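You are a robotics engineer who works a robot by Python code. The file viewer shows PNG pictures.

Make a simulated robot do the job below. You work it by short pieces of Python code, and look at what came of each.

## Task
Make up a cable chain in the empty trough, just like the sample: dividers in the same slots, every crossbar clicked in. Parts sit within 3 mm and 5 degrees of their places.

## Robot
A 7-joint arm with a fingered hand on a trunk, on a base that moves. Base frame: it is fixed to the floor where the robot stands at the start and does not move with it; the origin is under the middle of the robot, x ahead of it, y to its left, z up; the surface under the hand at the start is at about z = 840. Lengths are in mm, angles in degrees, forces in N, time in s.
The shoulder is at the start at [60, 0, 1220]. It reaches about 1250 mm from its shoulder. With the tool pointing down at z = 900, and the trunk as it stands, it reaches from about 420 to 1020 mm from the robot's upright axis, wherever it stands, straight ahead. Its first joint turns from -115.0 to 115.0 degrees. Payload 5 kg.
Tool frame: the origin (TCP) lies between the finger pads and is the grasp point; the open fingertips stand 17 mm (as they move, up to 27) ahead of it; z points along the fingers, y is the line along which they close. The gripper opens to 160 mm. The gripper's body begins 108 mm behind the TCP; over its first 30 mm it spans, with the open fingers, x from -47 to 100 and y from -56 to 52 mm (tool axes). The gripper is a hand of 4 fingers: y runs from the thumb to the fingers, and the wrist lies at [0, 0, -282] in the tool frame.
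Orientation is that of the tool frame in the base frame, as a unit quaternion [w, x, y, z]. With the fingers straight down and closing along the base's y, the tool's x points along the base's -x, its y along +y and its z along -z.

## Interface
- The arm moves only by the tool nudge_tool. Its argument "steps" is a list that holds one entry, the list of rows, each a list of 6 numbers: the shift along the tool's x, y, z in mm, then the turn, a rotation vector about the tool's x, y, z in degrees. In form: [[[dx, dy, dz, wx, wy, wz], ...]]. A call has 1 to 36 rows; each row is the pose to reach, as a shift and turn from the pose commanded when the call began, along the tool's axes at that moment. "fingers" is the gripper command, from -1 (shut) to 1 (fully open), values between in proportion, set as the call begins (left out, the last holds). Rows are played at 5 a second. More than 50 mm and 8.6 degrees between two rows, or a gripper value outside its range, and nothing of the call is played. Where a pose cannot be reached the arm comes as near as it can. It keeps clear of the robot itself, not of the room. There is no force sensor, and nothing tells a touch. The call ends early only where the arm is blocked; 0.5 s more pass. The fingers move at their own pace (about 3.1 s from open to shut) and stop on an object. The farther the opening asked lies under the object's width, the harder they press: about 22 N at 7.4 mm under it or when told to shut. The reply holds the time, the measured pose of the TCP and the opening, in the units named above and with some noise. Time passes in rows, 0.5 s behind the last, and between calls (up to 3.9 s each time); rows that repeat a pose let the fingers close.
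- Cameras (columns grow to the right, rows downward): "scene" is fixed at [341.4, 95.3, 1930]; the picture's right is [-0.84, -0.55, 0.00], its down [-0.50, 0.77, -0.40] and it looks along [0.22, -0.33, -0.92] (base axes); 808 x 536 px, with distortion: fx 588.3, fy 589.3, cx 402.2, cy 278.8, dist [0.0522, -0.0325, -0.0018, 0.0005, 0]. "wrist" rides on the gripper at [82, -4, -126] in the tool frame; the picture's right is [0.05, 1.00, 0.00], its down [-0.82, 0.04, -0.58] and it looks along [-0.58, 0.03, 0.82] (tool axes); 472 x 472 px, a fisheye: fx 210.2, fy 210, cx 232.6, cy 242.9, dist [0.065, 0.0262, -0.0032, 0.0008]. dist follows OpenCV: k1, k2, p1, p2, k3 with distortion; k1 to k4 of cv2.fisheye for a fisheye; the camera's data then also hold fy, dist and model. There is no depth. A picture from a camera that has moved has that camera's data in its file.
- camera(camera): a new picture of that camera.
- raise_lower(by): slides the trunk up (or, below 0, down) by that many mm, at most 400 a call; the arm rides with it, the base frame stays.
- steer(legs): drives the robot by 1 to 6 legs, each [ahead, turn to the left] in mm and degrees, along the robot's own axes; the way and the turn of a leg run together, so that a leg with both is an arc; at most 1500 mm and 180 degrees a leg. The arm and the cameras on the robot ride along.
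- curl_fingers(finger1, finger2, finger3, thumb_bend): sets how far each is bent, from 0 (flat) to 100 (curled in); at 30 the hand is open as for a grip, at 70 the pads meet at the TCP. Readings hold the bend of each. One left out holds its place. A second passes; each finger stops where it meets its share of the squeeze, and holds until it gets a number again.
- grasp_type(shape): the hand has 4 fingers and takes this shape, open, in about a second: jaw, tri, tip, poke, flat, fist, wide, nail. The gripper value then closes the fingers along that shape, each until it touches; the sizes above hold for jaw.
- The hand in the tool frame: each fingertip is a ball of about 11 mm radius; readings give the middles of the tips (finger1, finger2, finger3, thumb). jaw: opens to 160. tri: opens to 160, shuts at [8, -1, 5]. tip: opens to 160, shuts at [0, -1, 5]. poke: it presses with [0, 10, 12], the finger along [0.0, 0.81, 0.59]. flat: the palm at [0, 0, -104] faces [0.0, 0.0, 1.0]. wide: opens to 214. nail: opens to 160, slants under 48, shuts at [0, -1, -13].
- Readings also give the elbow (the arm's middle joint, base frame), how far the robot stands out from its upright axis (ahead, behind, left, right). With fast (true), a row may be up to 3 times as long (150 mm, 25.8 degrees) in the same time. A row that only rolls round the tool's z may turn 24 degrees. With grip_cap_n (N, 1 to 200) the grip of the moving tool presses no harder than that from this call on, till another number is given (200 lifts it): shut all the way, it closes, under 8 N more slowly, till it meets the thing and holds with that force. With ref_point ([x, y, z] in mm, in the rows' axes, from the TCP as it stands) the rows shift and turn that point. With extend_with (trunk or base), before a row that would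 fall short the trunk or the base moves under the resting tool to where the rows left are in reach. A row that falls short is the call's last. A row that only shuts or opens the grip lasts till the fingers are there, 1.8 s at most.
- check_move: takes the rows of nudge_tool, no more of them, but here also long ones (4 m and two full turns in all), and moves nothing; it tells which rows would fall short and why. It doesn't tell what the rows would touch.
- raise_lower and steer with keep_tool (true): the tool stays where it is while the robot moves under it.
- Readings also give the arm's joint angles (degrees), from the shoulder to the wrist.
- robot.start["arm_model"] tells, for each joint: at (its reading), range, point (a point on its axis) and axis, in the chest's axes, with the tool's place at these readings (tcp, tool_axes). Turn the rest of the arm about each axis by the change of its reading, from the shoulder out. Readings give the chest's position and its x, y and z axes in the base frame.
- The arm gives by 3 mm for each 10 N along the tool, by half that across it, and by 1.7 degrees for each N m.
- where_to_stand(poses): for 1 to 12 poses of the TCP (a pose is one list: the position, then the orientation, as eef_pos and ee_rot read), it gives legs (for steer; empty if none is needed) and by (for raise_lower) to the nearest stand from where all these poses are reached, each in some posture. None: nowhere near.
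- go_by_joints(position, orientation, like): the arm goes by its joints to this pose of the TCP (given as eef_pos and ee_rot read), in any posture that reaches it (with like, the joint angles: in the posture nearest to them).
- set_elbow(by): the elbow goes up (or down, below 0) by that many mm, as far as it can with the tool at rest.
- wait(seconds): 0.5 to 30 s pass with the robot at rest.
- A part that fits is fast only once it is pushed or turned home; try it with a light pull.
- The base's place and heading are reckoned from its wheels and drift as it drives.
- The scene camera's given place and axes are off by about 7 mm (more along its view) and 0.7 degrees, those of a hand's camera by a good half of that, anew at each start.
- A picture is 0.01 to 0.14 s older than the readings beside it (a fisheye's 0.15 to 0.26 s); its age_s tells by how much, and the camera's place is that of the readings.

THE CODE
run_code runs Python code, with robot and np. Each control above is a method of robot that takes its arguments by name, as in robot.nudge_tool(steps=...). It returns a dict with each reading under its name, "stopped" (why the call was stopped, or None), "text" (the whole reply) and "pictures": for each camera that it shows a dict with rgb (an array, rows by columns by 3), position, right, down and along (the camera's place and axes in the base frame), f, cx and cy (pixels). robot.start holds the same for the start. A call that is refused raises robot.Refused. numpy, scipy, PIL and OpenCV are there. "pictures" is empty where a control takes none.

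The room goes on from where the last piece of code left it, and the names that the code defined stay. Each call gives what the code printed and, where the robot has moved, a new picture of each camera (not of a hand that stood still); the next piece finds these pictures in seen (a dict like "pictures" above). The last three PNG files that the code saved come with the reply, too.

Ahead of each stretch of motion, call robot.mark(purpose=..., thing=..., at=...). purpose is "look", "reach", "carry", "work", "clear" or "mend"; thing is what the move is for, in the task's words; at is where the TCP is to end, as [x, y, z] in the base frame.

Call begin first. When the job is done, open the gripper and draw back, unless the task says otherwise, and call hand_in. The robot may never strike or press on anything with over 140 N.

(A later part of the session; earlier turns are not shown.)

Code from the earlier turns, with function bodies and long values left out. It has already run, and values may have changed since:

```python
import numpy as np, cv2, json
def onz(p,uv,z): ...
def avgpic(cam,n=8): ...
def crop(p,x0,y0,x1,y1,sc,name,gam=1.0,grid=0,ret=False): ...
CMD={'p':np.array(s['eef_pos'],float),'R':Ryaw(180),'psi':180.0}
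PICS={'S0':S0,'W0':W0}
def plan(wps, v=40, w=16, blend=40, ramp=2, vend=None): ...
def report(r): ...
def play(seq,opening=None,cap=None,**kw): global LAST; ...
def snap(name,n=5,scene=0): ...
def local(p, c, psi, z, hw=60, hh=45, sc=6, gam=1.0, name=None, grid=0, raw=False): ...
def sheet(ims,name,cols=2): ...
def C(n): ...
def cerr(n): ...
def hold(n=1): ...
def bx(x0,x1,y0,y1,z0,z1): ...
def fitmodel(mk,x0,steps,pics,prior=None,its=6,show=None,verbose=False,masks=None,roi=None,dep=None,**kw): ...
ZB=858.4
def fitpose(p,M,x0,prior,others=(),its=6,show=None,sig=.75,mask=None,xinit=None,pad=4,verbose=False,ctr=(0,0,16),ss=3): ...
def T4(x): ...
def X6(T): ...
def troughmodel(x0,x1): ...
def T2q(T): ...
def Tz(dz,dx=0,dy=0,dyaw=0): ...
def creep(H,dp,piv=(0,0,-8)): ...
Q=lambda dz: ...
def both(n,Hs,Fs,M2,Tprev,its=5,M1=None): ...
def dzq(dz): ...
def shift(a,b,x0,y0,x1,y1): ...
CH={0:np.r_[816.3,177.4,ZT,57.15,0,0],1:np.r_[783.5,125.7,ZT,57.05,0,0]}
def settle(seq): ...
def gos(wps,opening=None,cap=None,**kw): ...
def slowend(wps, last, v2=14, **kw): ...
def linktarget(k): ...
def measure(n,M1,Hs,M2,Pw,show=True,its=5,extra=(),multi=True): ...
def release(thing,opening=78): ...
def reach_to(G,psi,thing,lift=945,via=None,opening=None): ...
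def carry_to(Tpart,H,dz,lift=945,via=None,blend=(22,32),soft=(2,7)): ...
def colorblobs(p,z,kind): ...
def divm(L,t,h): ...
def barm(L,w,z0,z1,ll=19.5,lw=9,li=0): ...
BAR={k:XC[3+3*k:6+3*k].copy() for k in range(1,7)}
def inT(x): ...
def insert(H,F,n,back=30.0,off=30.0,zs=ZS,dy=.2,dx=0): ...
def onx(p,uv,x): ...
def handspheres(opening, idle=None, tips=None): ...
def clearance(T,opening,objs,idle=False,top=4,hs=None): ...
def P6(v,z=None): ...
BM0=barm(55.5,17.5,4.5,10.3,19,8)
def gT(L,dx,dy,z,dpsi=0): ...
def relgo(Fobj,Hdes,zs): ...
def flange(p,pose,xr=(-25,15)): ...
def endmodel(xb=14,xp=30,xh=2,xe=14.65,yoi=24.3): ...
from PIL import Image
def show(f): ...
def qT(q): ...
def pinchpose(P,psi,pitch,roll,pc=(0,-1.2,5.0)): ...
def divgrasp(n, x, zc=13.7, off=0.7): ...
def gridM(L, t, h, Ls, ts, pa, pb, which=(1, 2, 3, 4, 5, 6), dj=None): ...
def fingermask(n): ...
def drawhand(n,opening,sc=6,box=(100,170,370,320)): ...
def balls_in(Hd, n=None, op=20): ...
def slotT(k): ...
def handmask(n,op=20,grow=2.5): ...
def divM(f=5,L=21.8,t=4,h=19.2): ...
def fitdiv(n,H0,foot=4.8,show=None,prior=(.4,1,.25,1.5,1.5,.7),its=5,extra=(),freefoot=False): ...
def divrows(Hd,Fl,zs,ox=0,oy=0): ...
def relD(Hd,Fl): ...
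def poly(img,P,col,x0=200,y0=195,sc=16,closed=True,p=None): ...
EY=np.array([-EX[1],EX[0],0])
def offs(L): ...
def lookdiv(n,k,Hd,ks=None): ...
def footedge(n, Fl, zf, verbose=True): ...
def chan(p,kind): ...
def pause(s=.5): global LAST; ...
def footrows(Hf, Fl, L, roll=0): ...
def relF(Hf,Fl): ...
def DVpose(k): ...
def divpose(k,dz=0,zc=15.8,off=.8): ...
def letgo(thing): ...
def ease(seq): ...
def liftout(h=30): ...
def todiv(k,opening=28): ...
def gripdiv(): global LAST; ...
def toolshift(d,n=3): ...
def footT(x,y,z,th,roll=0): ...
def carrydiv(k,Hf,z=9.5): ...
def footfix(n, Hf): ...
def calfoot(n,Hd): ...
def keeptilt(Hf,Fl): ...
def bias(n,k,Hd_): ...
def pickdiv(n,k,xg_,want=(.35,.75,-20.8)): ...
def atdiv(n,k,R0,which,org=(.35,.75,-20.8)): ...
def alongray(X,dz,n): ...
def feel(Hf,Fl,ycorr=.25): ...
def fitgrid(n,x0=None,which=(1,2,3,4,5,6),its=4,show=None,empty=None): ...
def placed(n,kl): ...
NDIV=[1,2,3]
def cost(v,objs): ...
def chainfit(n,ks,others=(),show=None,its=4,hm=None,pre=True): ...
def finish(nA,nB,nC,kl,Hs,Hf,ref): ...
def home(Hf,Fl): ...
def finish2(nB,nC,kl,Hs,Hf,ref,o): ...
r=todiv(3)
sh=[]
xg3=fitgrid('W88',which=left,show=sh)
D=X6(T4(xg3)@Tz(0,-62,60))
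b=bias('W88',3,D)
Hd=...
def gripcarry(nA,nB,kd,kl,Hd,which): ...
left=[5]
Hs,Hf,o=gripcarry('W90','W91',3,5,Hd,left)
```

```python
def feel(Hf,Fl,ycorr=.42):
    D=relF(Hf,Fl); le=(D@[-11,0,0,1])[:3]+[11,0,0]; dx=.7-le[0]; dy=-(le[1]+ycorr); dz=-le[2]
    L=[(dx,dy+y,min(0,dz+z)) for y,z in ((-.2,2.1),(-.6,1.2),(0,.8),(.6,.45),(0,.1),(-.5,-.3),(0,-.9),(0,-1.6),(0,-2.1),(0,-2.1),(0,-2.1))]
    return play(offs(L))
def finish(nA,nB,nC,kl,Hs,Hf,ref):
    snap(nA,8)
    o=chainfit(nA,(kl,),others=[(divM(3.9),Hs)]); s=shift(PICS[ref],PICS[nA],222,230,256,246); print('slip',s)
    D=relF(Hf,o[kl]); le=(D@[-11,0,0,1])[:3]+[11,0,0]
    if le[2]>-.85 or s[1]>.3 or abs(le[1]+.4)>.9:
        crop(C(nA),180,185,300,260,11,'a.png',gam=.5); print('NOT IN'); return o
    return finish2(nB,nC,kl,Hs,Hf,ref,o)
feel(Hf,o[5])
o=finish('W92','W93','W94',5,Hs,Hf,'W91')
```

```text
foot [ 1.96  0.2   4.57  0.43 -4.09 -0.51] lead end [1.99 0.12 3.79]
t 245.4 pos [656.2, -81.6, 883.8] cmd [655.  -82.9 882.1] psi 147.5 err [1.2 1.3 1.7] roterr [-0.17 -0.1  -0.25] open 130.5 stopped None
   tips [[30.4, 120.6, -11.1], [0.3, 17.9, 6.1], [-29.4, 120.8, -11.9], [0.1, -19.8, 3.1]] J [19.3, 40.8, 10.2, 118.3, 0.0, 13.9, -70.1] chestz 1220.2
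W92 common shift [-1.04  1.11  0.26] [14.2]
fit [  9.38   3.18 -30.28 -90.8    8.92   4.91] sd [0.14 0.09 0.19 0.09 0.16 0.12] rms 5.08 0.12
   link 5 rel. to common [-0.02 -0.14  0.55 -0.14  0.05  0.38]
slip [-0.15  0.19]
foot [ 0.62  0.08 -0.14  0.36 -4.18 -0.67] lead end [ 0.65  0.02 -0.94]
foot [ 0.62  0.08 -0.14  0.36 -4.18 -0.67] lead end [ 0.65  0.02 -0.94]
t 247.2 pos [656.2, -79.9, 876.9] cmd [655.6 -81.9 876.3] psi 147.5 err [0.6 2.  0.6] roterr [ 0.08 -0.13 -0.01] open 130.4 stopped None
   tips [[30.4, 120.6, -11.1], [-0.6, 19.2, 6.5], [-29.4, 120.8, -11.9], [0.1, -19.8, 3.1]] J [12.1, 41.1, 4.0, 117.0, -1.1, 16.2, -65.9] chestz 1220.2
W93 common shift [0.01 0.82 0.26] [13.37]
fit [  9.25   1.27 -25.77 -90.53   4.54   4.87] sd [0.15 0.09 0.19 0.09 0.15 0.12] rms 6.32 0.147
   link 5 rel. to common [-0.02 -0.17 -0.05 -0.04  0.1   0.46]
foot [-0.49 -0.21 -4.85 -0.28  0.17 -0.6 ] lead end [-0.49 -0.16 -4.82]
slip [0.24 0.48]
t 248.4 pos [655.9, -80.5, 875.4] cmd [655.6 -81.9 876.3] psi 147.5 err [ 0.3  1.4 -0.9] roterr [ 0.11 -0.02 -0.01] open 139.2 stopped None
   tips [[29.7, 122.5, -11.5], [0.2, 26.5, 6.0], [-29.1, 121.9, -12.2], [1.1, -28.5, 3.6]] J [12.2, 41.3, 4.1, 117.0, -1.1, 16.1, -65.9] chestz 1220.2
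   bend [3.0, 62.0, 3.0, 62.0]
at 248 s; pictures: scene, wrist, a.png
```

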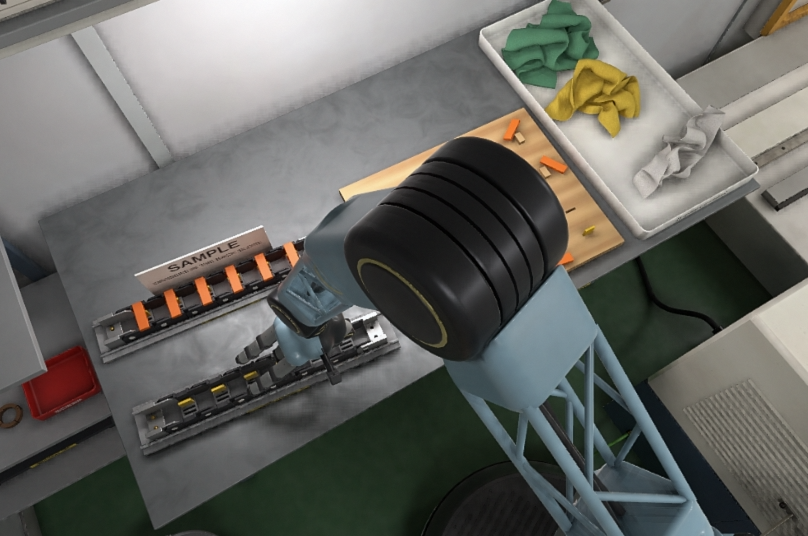

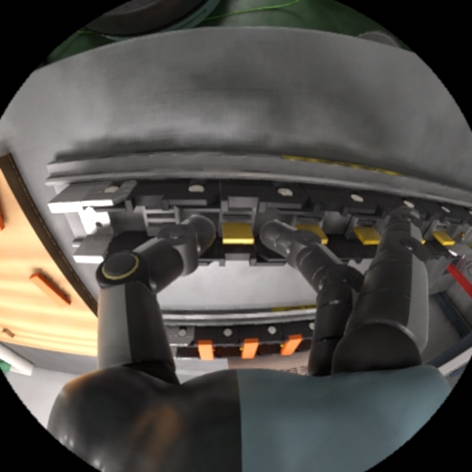

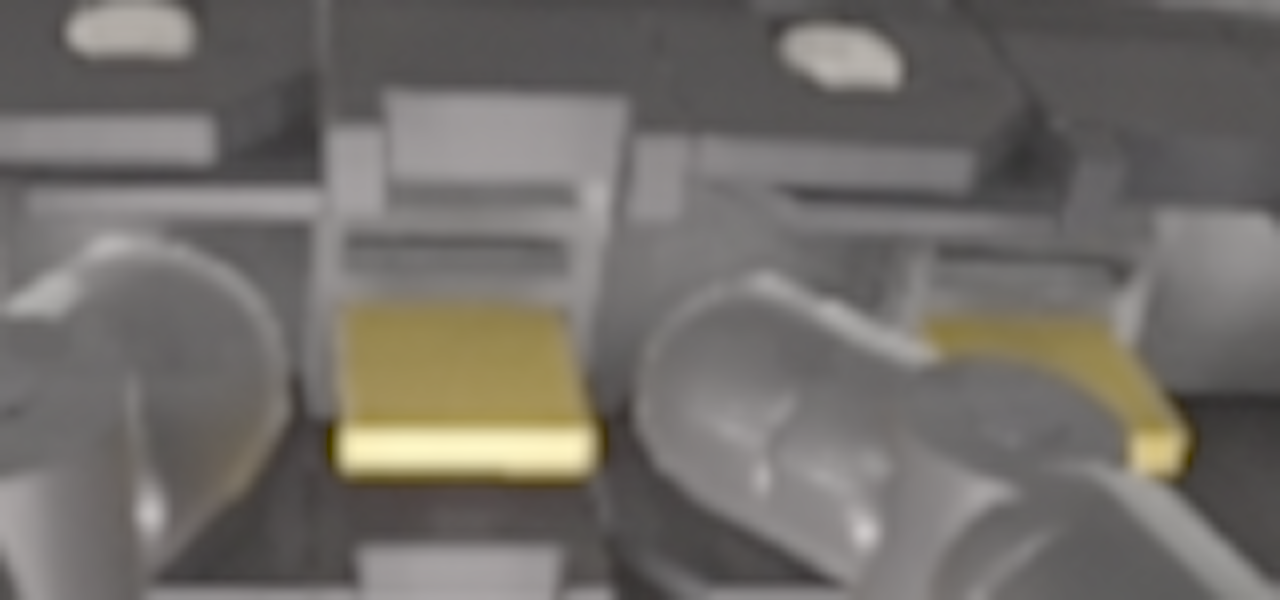

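```python
EMPTY=[1,2,3,4,6]; left=[5]
liftout(); r=todiv(5); print(r['bend'],r['shape'])
snap('W95',8); cerr('W95')
sh=[]; xg5=fitgrid('W95',which=left,show=sh); sheet(sh,'a.png',1)
D=X6(T4(xg5)@Tz(0,-124,60)); b=bias('W95',5,D); print(D.round(2),b)
if np.abs(b-[.3,1.3,-.5]).max()<2.5:
    pickdiv('W95',5,xg5,want=(.35,.75,-20.8))
    Hd=atdiv('W96',5,xg5,left)
```

```text
t 249.5 pos [656.0, -80.9, 904.3] cmd [655.6 -81.9 906.3] psi 147.5 err [ 0.4  1.  -2. ] roterr [ 0.08 -0.13 -0.12] open 139.4 stopped None
   tips [[29.7, 122.5, -11.5], [0.2, 26.5, 6.0], [-29.1, 121.9, -12.2], [-0.6, -29.2, 5.2]] J [12.5, 38.3, 4.4, 117.3, -1.2, 18.8, -65.8] chestz 1220.1
t 253.9 pos [339.0, -586.0, 899.2] cmd [ 338.5 -587.4  900.1] psi 150.9 err [ 0.5  1.4 -0.9] roterr [-0.22 -0.12  0.44] open 26.0 stopped None
   tips [[29.9, 124.0, -14.5], [0.1, 24.0, 6.9], [-30.3, 123.9, -15.1], [0.5, -26.9, 5.0]] J [79.2, 44.5, 15.7, 105.8, -9.2, 30.8, -120.9] chestz 1219.6
[2.0, 63.0, 2.0, 63.0] tip
W95 est-cmd [ 0.47  1.67 -0.4 ] cam [0.4 2.  0.1] read [ 0.5  1.4 -0.9] rot(world) [ 0.09 -0.29 -0.4 ]
W95 grid in tool [ -56.51 -119.93  -56.59  -89.56    4.71    4.28] [0.09 0.12 0.14 0.06 0.09 0.08] [5.42] world [ 452.13 -507.04  857.48   60.95    0.02    0.03]
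[  2.38   3.73 -41.94 -89.56   4.71   4.28] [0.92 0.71 0.05]
shift in tool [  2.03   2.98 -21.14] adj [ 0.16 -0.1   0.32]
t 255.0 pos [337.9, -588.0, 880.1] cmd [ 337.6 -588.4  879. ] psi 150.9 err [0.3 0.4 1.1] roterr [-0.   -0.18  0.32] open 26.0 stopped None
   tips [[29.9, 124.0, -14.5], [0.1, 24.0, 6.9], [-30.3, 123.9, -15.1], [-0.1, -26.9, 4.1]] J [78.9, 46.3, 15.0, 105.6, -9.7, 29.1, -120.6] chestz 1219.7
W96 grid in tool [ -58.84 -122.87  -36.99  -89.65    4.89    4.45] [0.12 0.14 0.16 0.08 0.11 0.08] [5.17] world [ 451.96 -507.88  857.01   60.88    0.44    0.25]
[  0.23   0.65 -21.77 -89.65   4.89   4.45] [[19.95, 0.97, 17.11], [-23.53, 1.16, 16.18]] bias [0.51 0.74 0.67]
at 255 s; pictures: scene, wrist, a.png
```

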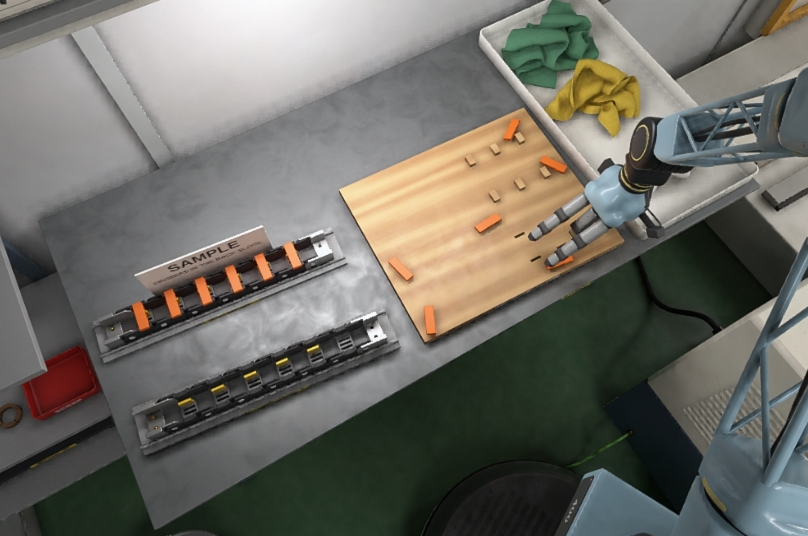

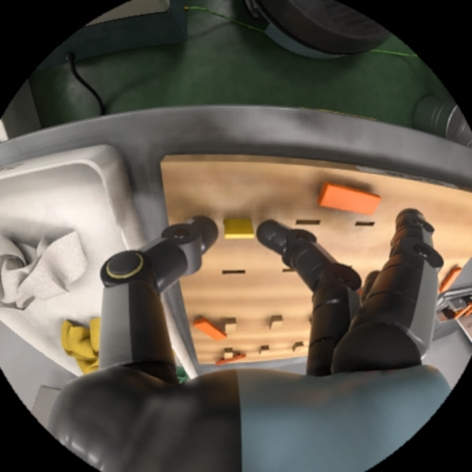

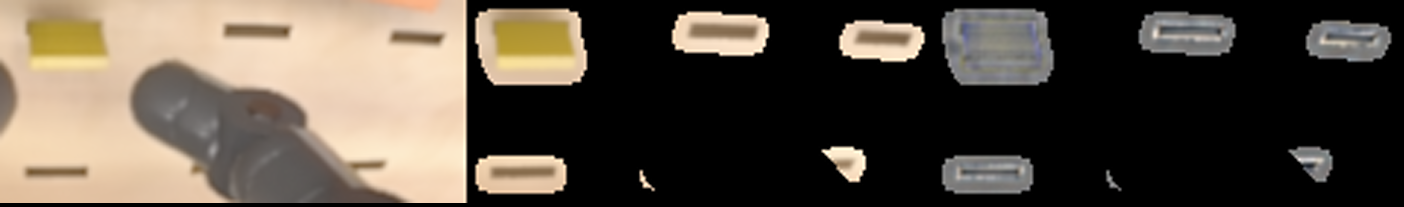

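```python
Hs,Hf,o=gripcarry('W97','W98',5,6,Hd,[])
```

```text
t 256.1 pos [338.1, -586.8, 878.0] cmd [ 337.6 -588.4  879. ] psi 150.9 err [ 0.5  1.6 -1. ] roterr [-0.   -0.18  0.32] open 17.2 stopped None
   tips [[29.6, 117.1, -8.0], [-0.4, 17.8, 7.0], [-30.3, 114.9, -7.8], [0.1, -22.0, 4.6]] J [78.8, 46.3, 15.0, 105.7, -9.8, 28.9, -120.6] chestz 1219.6
t 257.1 pos [338.1, -586.8, 878.1] cmd [ 337.6 -588.4  879. ] psi 150.9 err [ 0.5  1.6 -0.9] roterr [-0.   -0.18  0.32] open 137.2 stopped None
   tips [[29.8, 126.3, -16.5], [-0.4, 17.8, 7.0], [-29.7, 123.4, -12.5], [0.0, -20.7, 4.4]] J [78.8, 46.3, 15.0, 105.7, -9.7, 29.0, -120.6] chestz 1219.6
[0.0, 66.0, 2.0, 65.0]
W97 grid in tool [ -58.87 -122.58  -36.02  -89.61    5.03    5.08] [0.13 0.14 0.2  0.1  0.12 0.16] [7.77] world [ 451.98 -507.55  856.84   60.95    0.56    0.85]
[  0.05   0.88 -19.85 -89.61   5.03   5.08] [[20.32, 1.15, 15.25], [-23.16, 1.36, 14.21]] bias [ 0.66  1.1  -1.23]
t 261.6 pos [621.4, -130.9, 886.6] cmd [ 622.3 -131.7  887.7] psi 147.2 err [-0.9  0.8 -1.1] roterr [ 0.03 -0.01  0.07] open 129.4 stopped None
   tips [[29.8, 126.3, -16.5], [0.0, 4.8, 1.8], [-30.0, 125.7, -16.2], [0.5, -13.6, 1.5]] J [25.9, 39.2, 10.9, 121.6, 1.5, 12.7, -76.7] chestz 1220.0
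W98 est-cmd [ 0.35  1.17 -1.52] cam [ 1.6  1.6 -2. ] read [-0.9  0.8 -1.1] rot(world) [-0.07  0.01 -0.05]
W98 divider [ -0.34   0.93 -20.12 -90.85   4.81   4.74] [0.33 0.39 0.2  0.96 0.5  0.5 ] balls [-4.5  1.7 11.7  2.2] foot 3.9 [8.48]
W98 common shift [-0.06  1.   -0.91] [13.07]
fit [  9.72   3.88 -35.36 -90.44   8.7    4.95] sd [0.15 0.09 0.24 0.1  0.15 0.12] rms 8.24 0.231
   link 6 rel. to common [ 0.02  0.14  0.06 -0.02 -0.03  0.13]
fit [  9.59 -54.79 -43.56 -90.31   8.76   4.96] sd [0.2  0.2  0.42 0.16 0.17 0.16] rms 6.71 0.119
   link 5 rel. to common [-0.66 -0.08  0.82 -0.19  0.04  0.12]
W98 edge [-6. -6.] ends [-13.9   15.95]
[ -5.71  -3.09 -24.87 -90.8    4.82   4.74]
foot [ 5.42 -6.33  5.68 -0.02 -3.9  -0.16] lead end [ 5.45 -6.33  4.93]
at 262 s; pictures: scene, wrist, a.png
```

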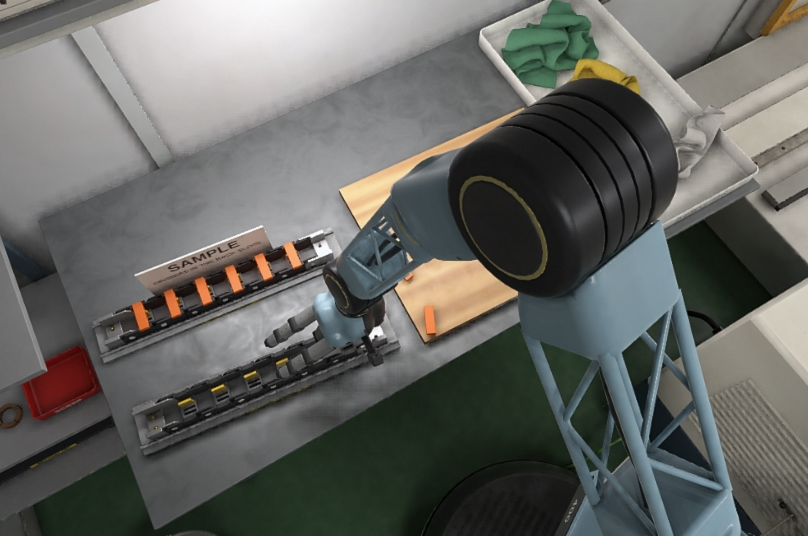

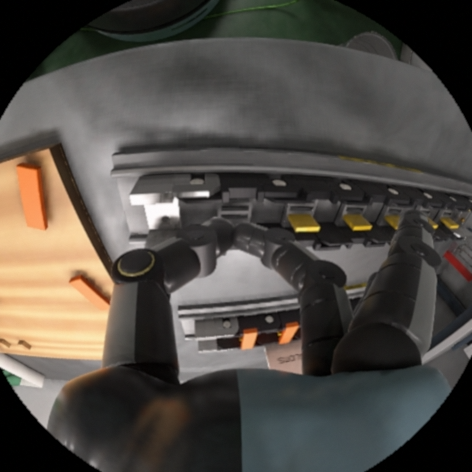

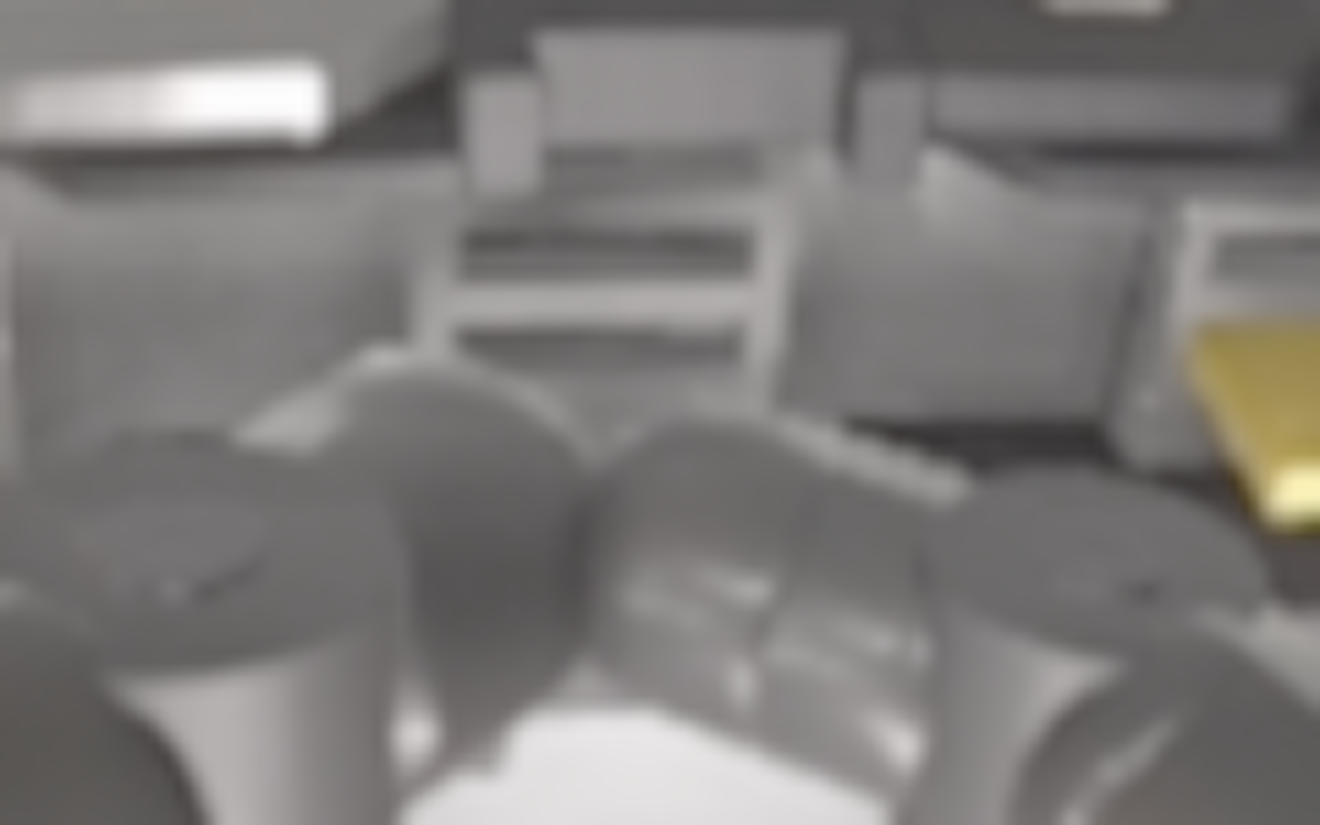

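```python
sheet([crop(C(n),170,195,310,265,6,None,gam=.55,ret=True) for n in ('W96','W97','W89','W90')],'a.png',2)
s=avgpic('scene',8); PICS['SW98']=s
Image.fromarray(cv2.resize(np.clip(s['rgb'],0,255).astype(np.uint8),None,fx=1.8,fy=1.8,interpolation=cv2.INTER_CUBIC)).save('b.png')
crop(C('W98'),0,0,472,472,2.6,'c.png',gam=.7)
```

```text
at 262 s; pictures: a.png, b.png, c.png
```

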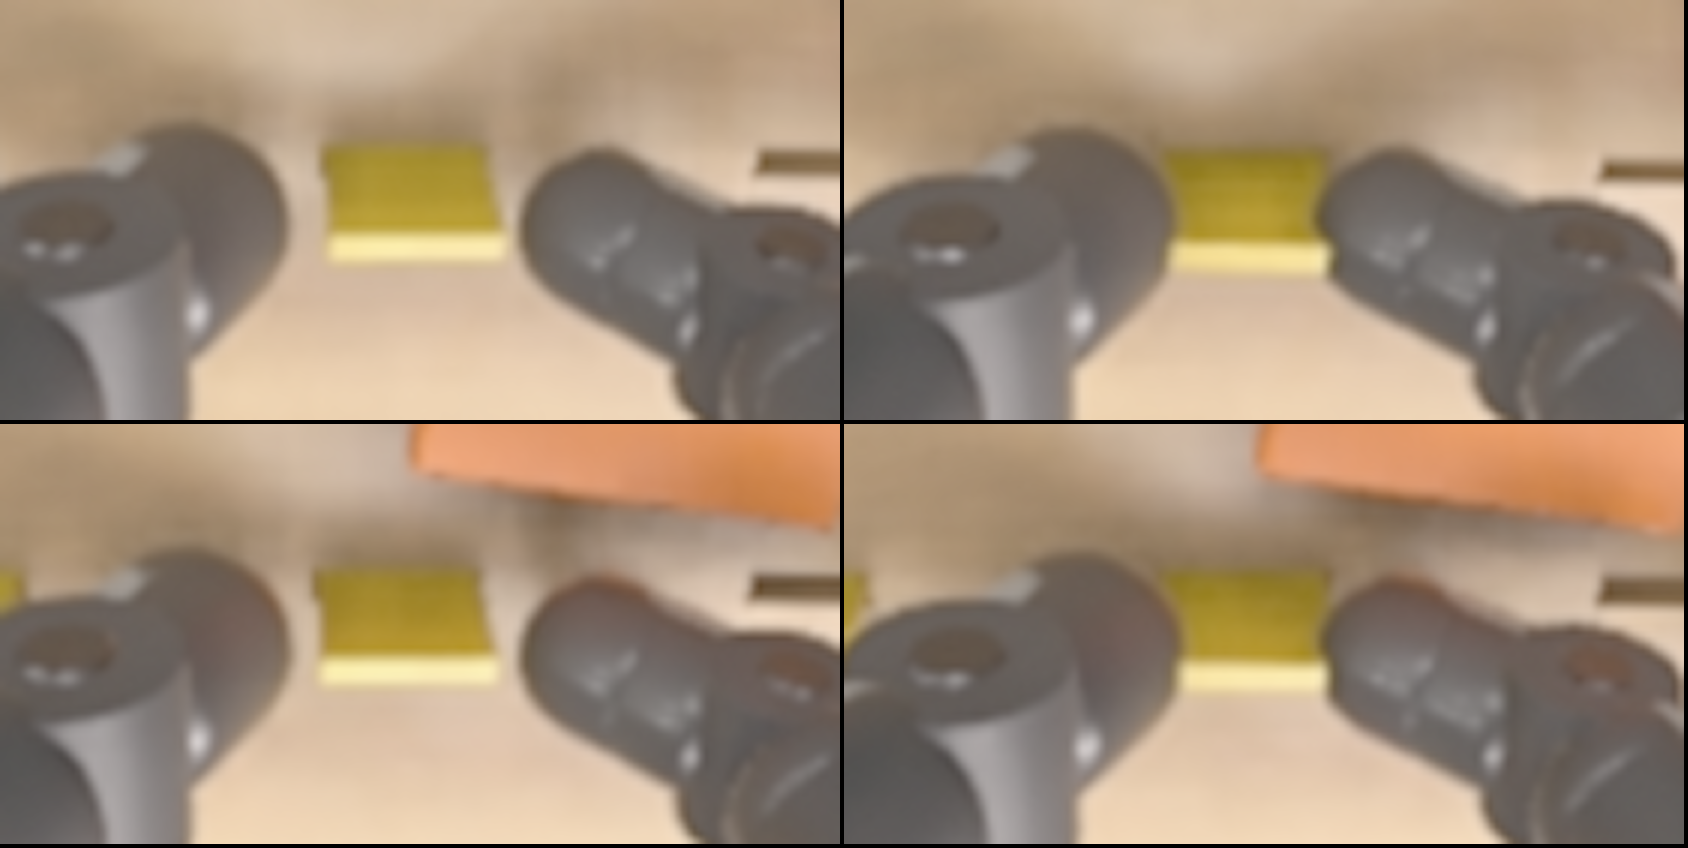

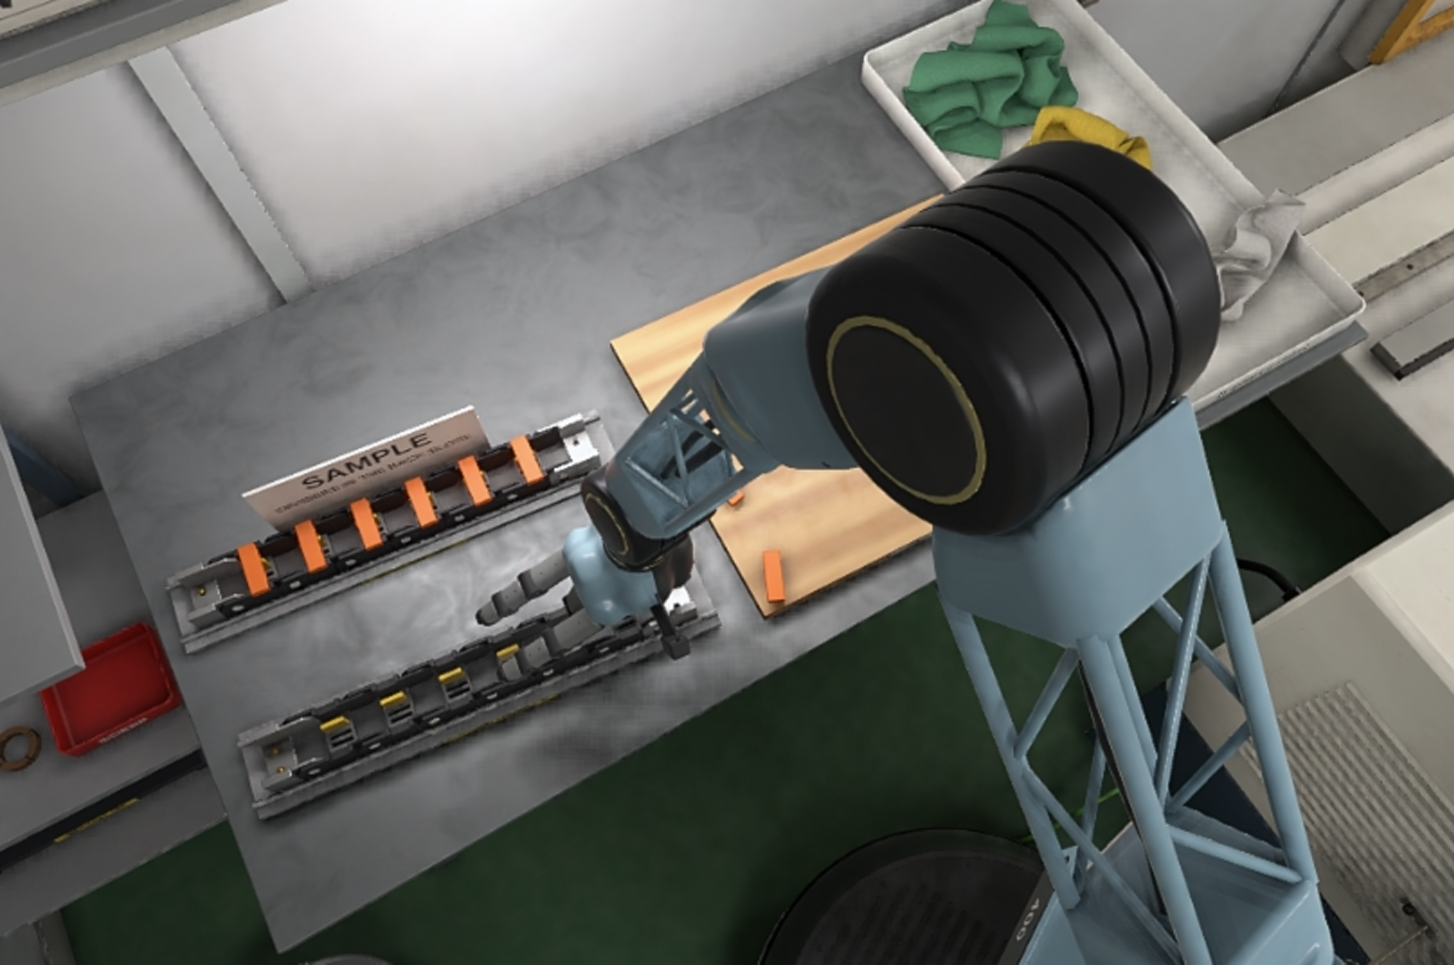

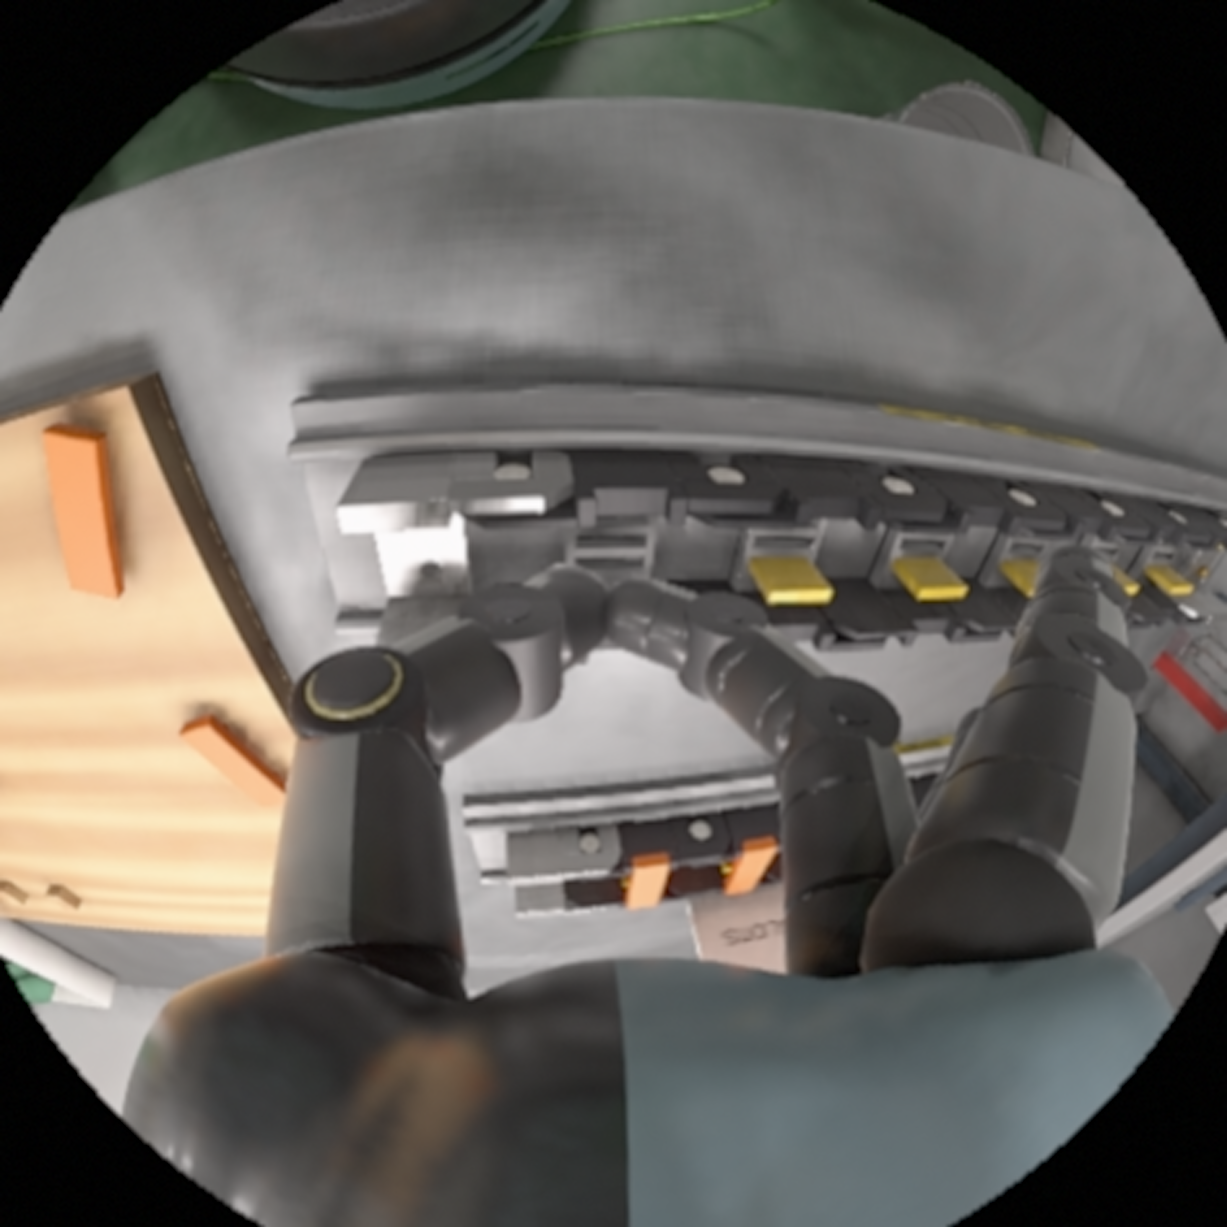

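```python
robot.mark(purpose='mend',thing='dropped divider',at=[400,-520,990])
play(offs([(0,0,8),(0,0,26)]))
a=hold()[0].copy(); a[2]=960; a[4:]*=.6
r=play(ease(plan([a,(400,-520,990,150.9,0,0)],blend=[30],ramp=2)),opening=34)
snap('W99',8,scene=8); cerr('W99')
crop(C('W99'),0,0,472,472,2.6,'c.png',gam=.8)
```

```text
t 262.5 pos [622.9, -131.6, 913.8] cmd [ 622.3 -131.7  913.7] psi 147.2 err [0.6 0.1 0.1] roterr [ 0.   -0.11 -0.08] open 129.4 stopped None
   tips [[29.8, 126.3, -16.5], [0.0, 4.8, 1.8], [-30.0, 125.7, -16.2], [0.5, -13.6, 1.5]] J [26.2, 36.3, 11.4, 122.0, 1.5, 15.2, -76.3] chestz 1220.0
t 265.9 pos [401.0, -519.9, 988.6] cmd [ 400. -520.  990.] psi 150.9 err [ 1.   0.1 -1.4] roterr [-0.09 -0.33 -0.14] open 33.7 stopped None
   tips [[30.1, 124.7, -15.0], [-0.1, 27.5, 6.0], [-30.0, 124.8, -15.8], [0.5, -30.1, 4.4]] J [62.3, 33.3, 6.9, 110.1, -6.0, 36.7, -112.7] chestz 1220.1
W99 est-cmd [ 0.36  1.36 -0.45] cam [-0.3  2.6  0.5] read [ 1.   0.1 -1.4] rot(world) [-0.07 -0.38  0.12]
at 266 s; pictures: scene, wrist, c.png
```

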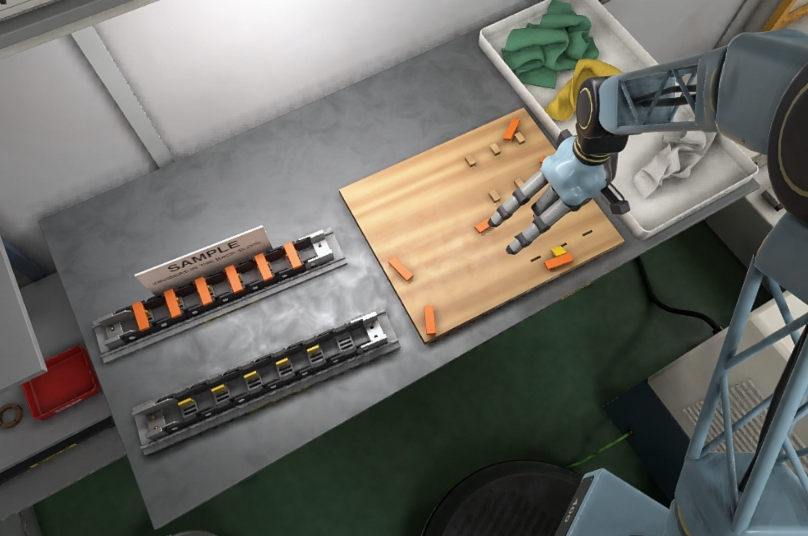

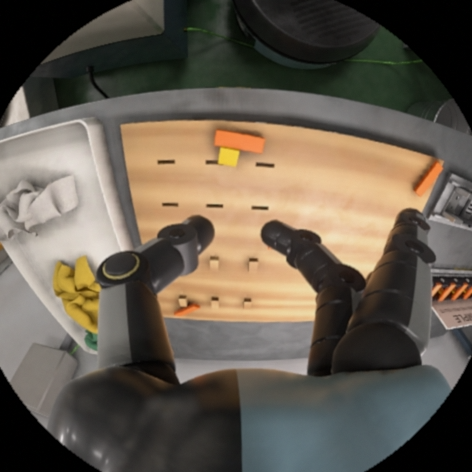

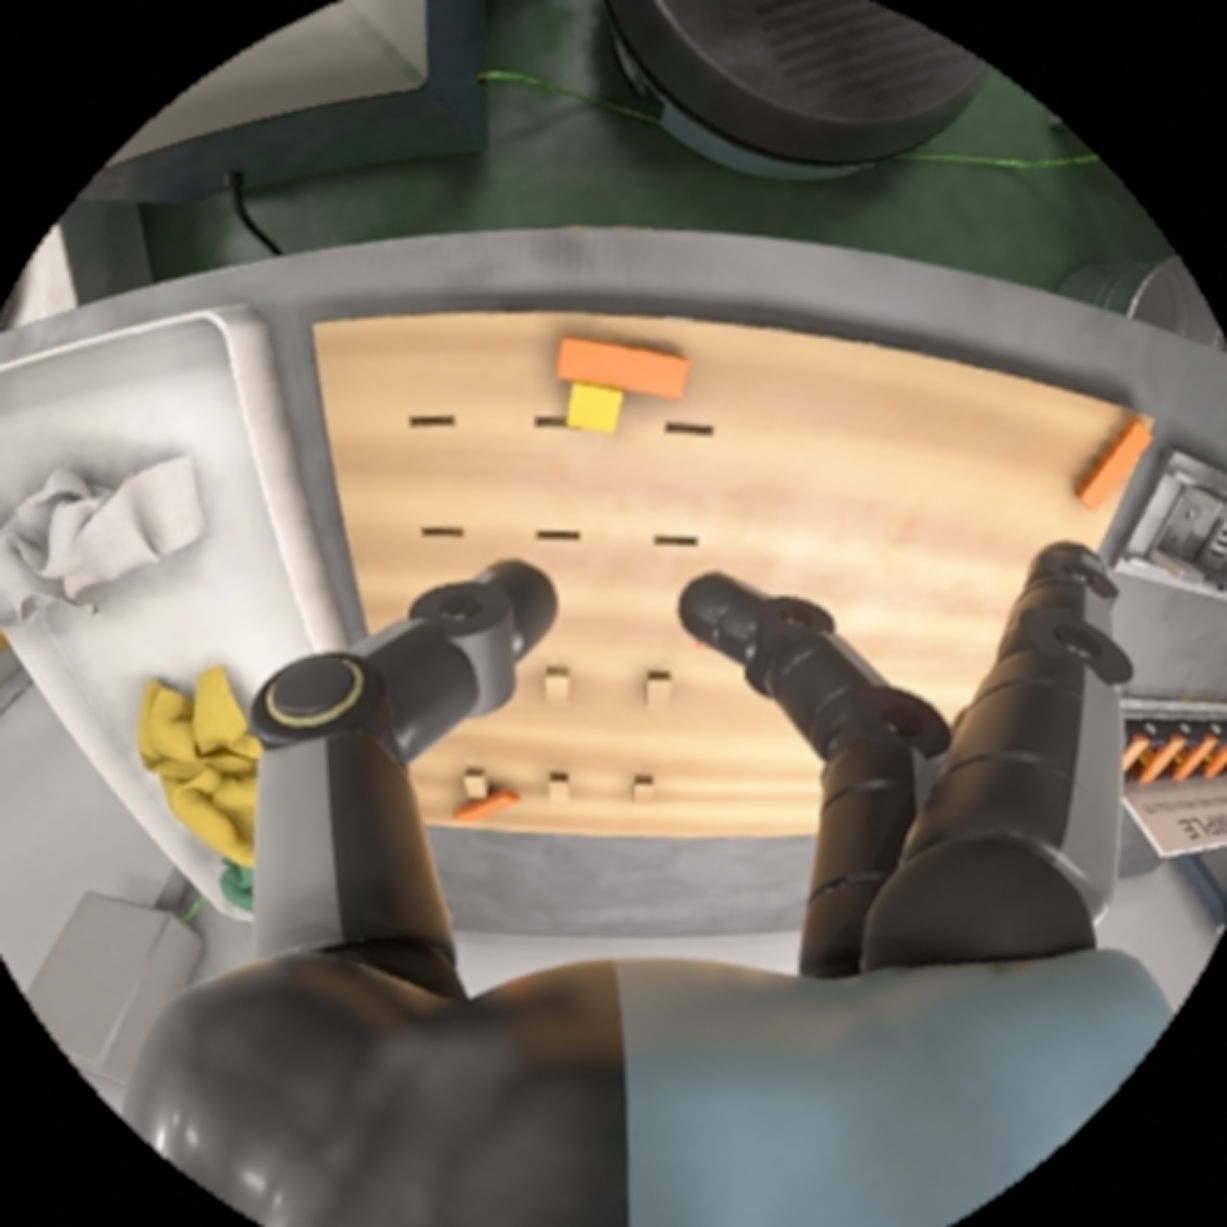

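```python
p=C('W99'); c=onz(p,[228.3,156.5],ZB+4); print(c)
a=local(p,c,60.9,ZB+4,hw=50,hh=45,sc=12,gam=.8,grid=10); Image.fromarray(a).save('a.png')
sh=[]
b=BAR[4]; xb=fitpose(p,BM0,np.r_[b[:2],ZB,b[2],0,0],[2,2,0,3,0,0],its=5,ctr=(0,0,8),show=sh); print('bar4 before',b.round(2))
mk=lambda x,i:[([bx(-x[3]/2,x[3]/2,-x[4]/2,x[4]/2,0,4)],np.r_[x[:2],ZB,x[2],0,0]),(BM0,xb)]+[([bx(-11.7,11.7,-2.7,2.7,-.01,.01)],DVpose(3)+[0,0,.4,0,0,0])]
x,sd,rms=fitmodel(mk,[c[0],c[1],53,22.5,22.5],[.4,.4,1,.4,.4],[p],prior=[3,3,8,2,2],its=6,show=sh,sig=.75,roi=lambda x,i:mk(x,i)[:1])
print(x.round(2),sd.round(2),rms); FD=x.copy()
print('in bar frame',(np.linalg.inv(T4(xb))@[x[0],x[1],ZB,1]).round(1))
sheet(sh,'b.png',1)
```

```text
[ 369.17675767 -514.49445408  862.4       ]
fit [ 357.22 -494.53  858.4    53.53    0.      0.  ] sd [0.13 0.14 0.   0.29 0.   0.  ] rms 7.12 0.183
bar4 before [ 358.72 -494.23   53.86]
[ 369.49 -514.92   53.68   22.62   20.45] [0.16 0.15 0.7  0.32 0.3 ] [7.82]
in bar frame [ -9.1 -22.    0.    1. ]
at 266 s; pictures: a.png, b.png
```

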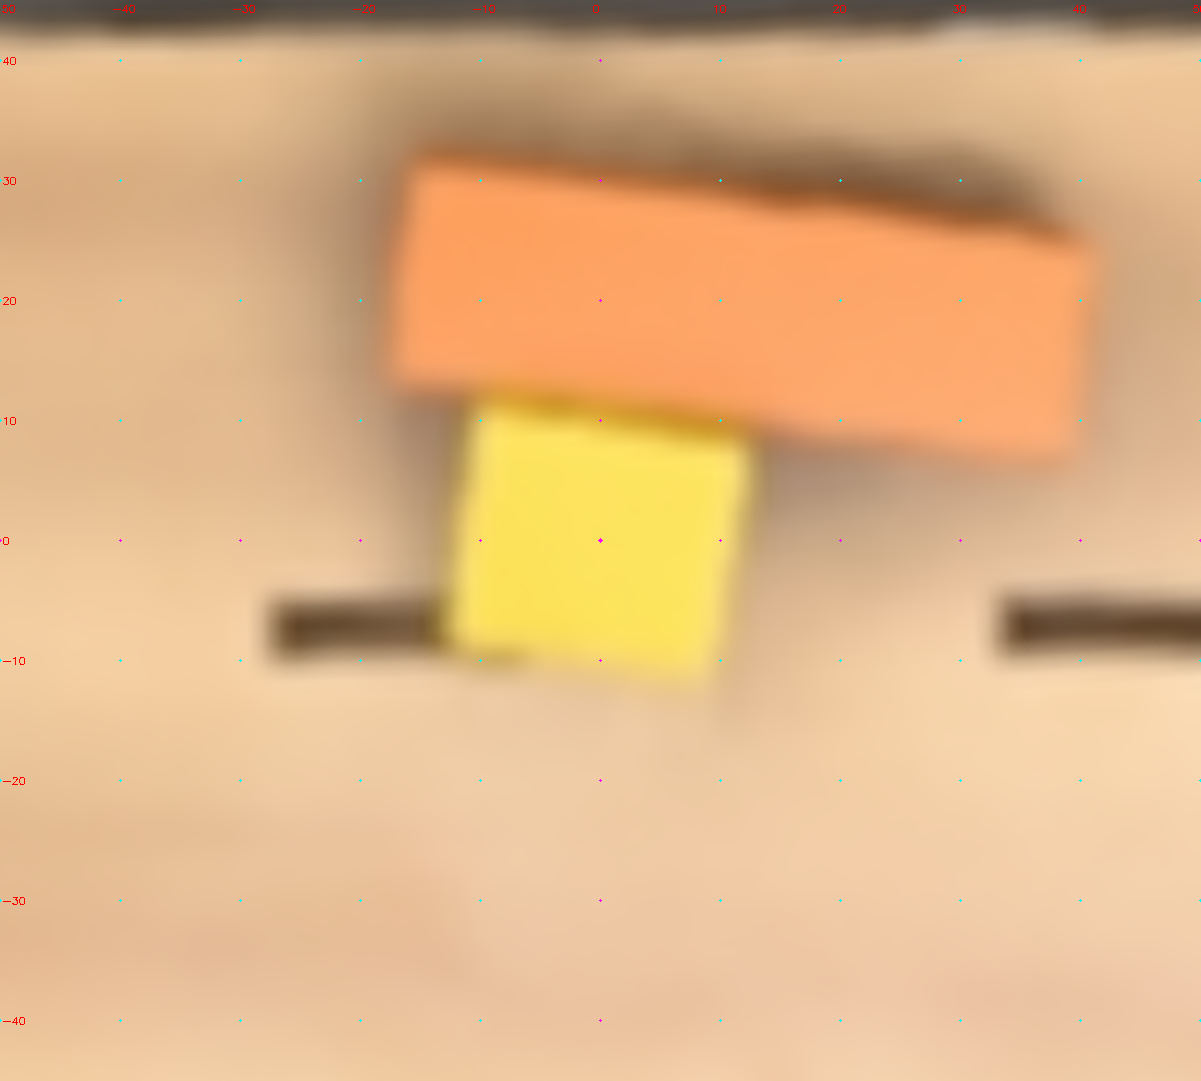

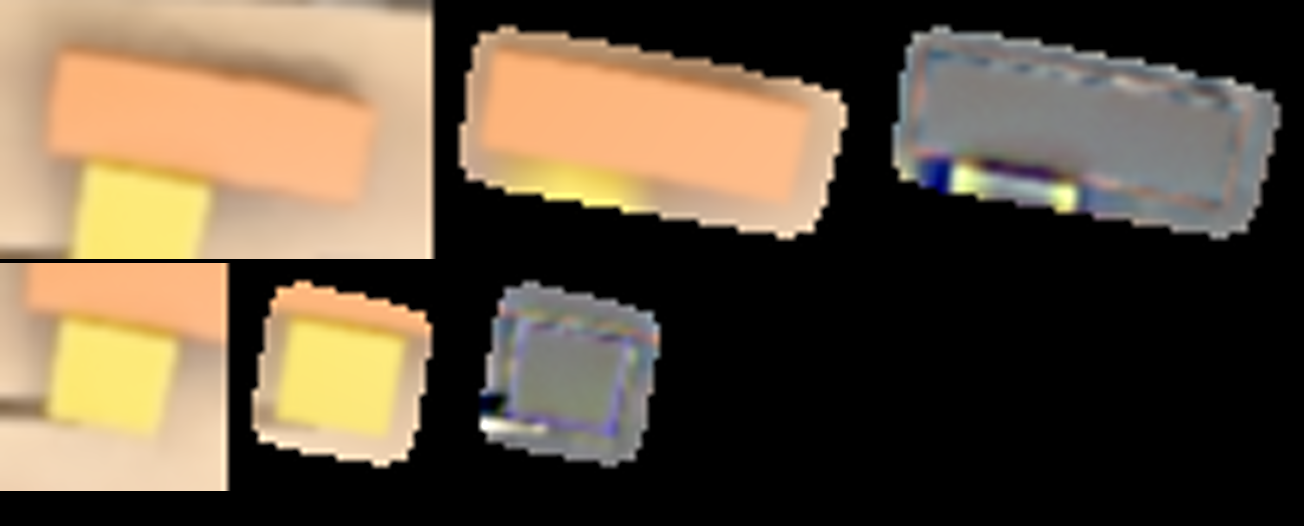

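```python
b=BAR[3]
robot.mark(purpose='reach',thing='crossbar',at=[round(b[0]),round(b[1]),865])
LAST=robot.grasp_type(shape='nail'); report(LAST); print(LAST['bend'])
q=np.array([b[0]-.5,b[1]-1.3,905,b[2],0,0]); m=q.copy(); m[2]=960
seq=ease(plan([m,q],blend=[35],ramp=3,v=24,w=11)); print(len(seq))
r=play(seq,opening=28); print(r['bend'])
snap('W100',8,scene=6); cerr('W100')
crop(C('W100'),110,150,370,330,5,'a.png',gam=.6)
```

```text
t 266.8 pos [401.0, -519.9, 988.6] cmd [ 400. -520.  990.] psi 150.9 err [ 1.   0.1 -1.4] roterr [-0.09 -0.33 -0.14] open 160.2 stopped None
   tips [[30.1, 124.7, -15.0], [-0.6, 90.3, 6.9], [-30.0, 124.8, -15.8], [0.2, -89.0, 5.6]] J [62.3, 33.3, 6.9, 110.1, -6.0, 36.7, -112.7] chestz 1220.1
[1.0, 30.0, 2.0, 32.0]
16
Traceback (most recent call last):
  File "code137", line 6, in <module>
    r=play(seq,opening=28); print(r['bend'])
  File "code5", line 55, in play
    r=robot.nudge_tool(**a)
Refused: row 4 steps farther than a row can; nothing moved
at 267 s; pictures: scene, wrist
```

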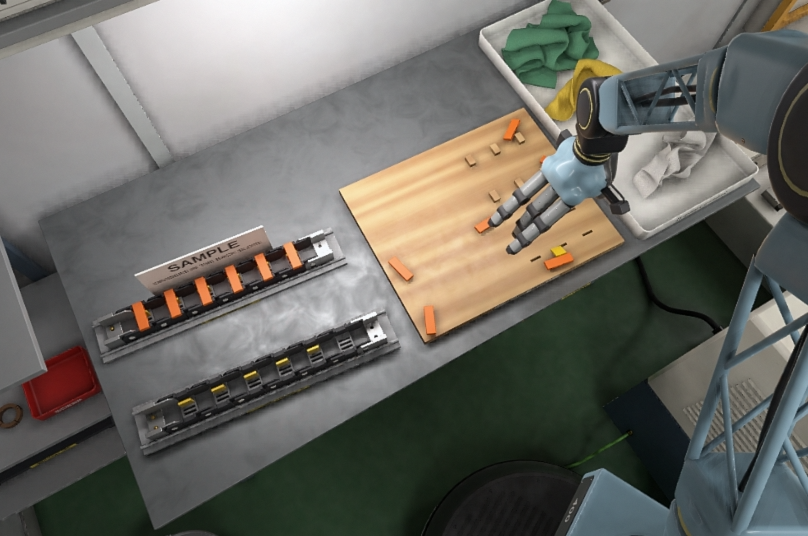

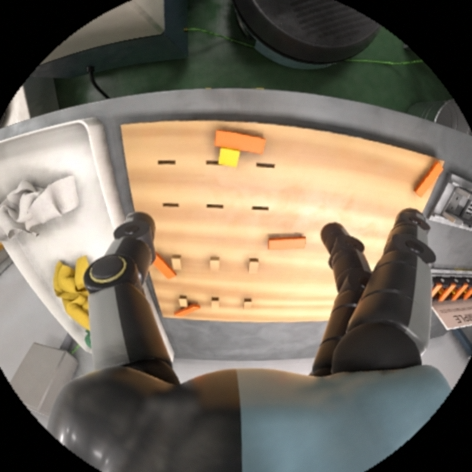

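```python
plan.__defaults__=(40,8,40,2,None)
seq=ease(plan([m,q],blend=[35],ramp=2,v=26,w=8)); print(len(seq))
r=play(seq,opening=28); print(r['bend'])
snap('W100',8,scene=6); cerr('W100')
crop(C('W100'),110,150,370,330,5,'a.png',gam=.6)
```

```text
17
t 270.4 pos [519.0, -491.8, 903.1] cmd [ 518.3 -493.6  905. ] psi 67.7 err [ 0.7  1.8 -1.9] roterr [-0.22  0.13 -0.02] open 29.6 stopped None
   tips [[30.1, 124.7, -15.0], [-0.2, 25.1, -11.5], [-30.0, 124.8, -15.8], [0.4, -26.6, -14.0]] J [37.4, 45.3, -13.0, 101.8, 16.8, 34.5, -38.3] chestz 1219.5
[1.0, 68.0, 2.0, 53.0]
W100 est-cmd [ 1.05  1.65 -2.07] cam [ 1.4  1.5 -2.2] read [ 0.7  1.8 -1.9] rot(world) [-0.01 -0.24 -0.04]
at 270 s; pictures: scene, wrist, a.png
```

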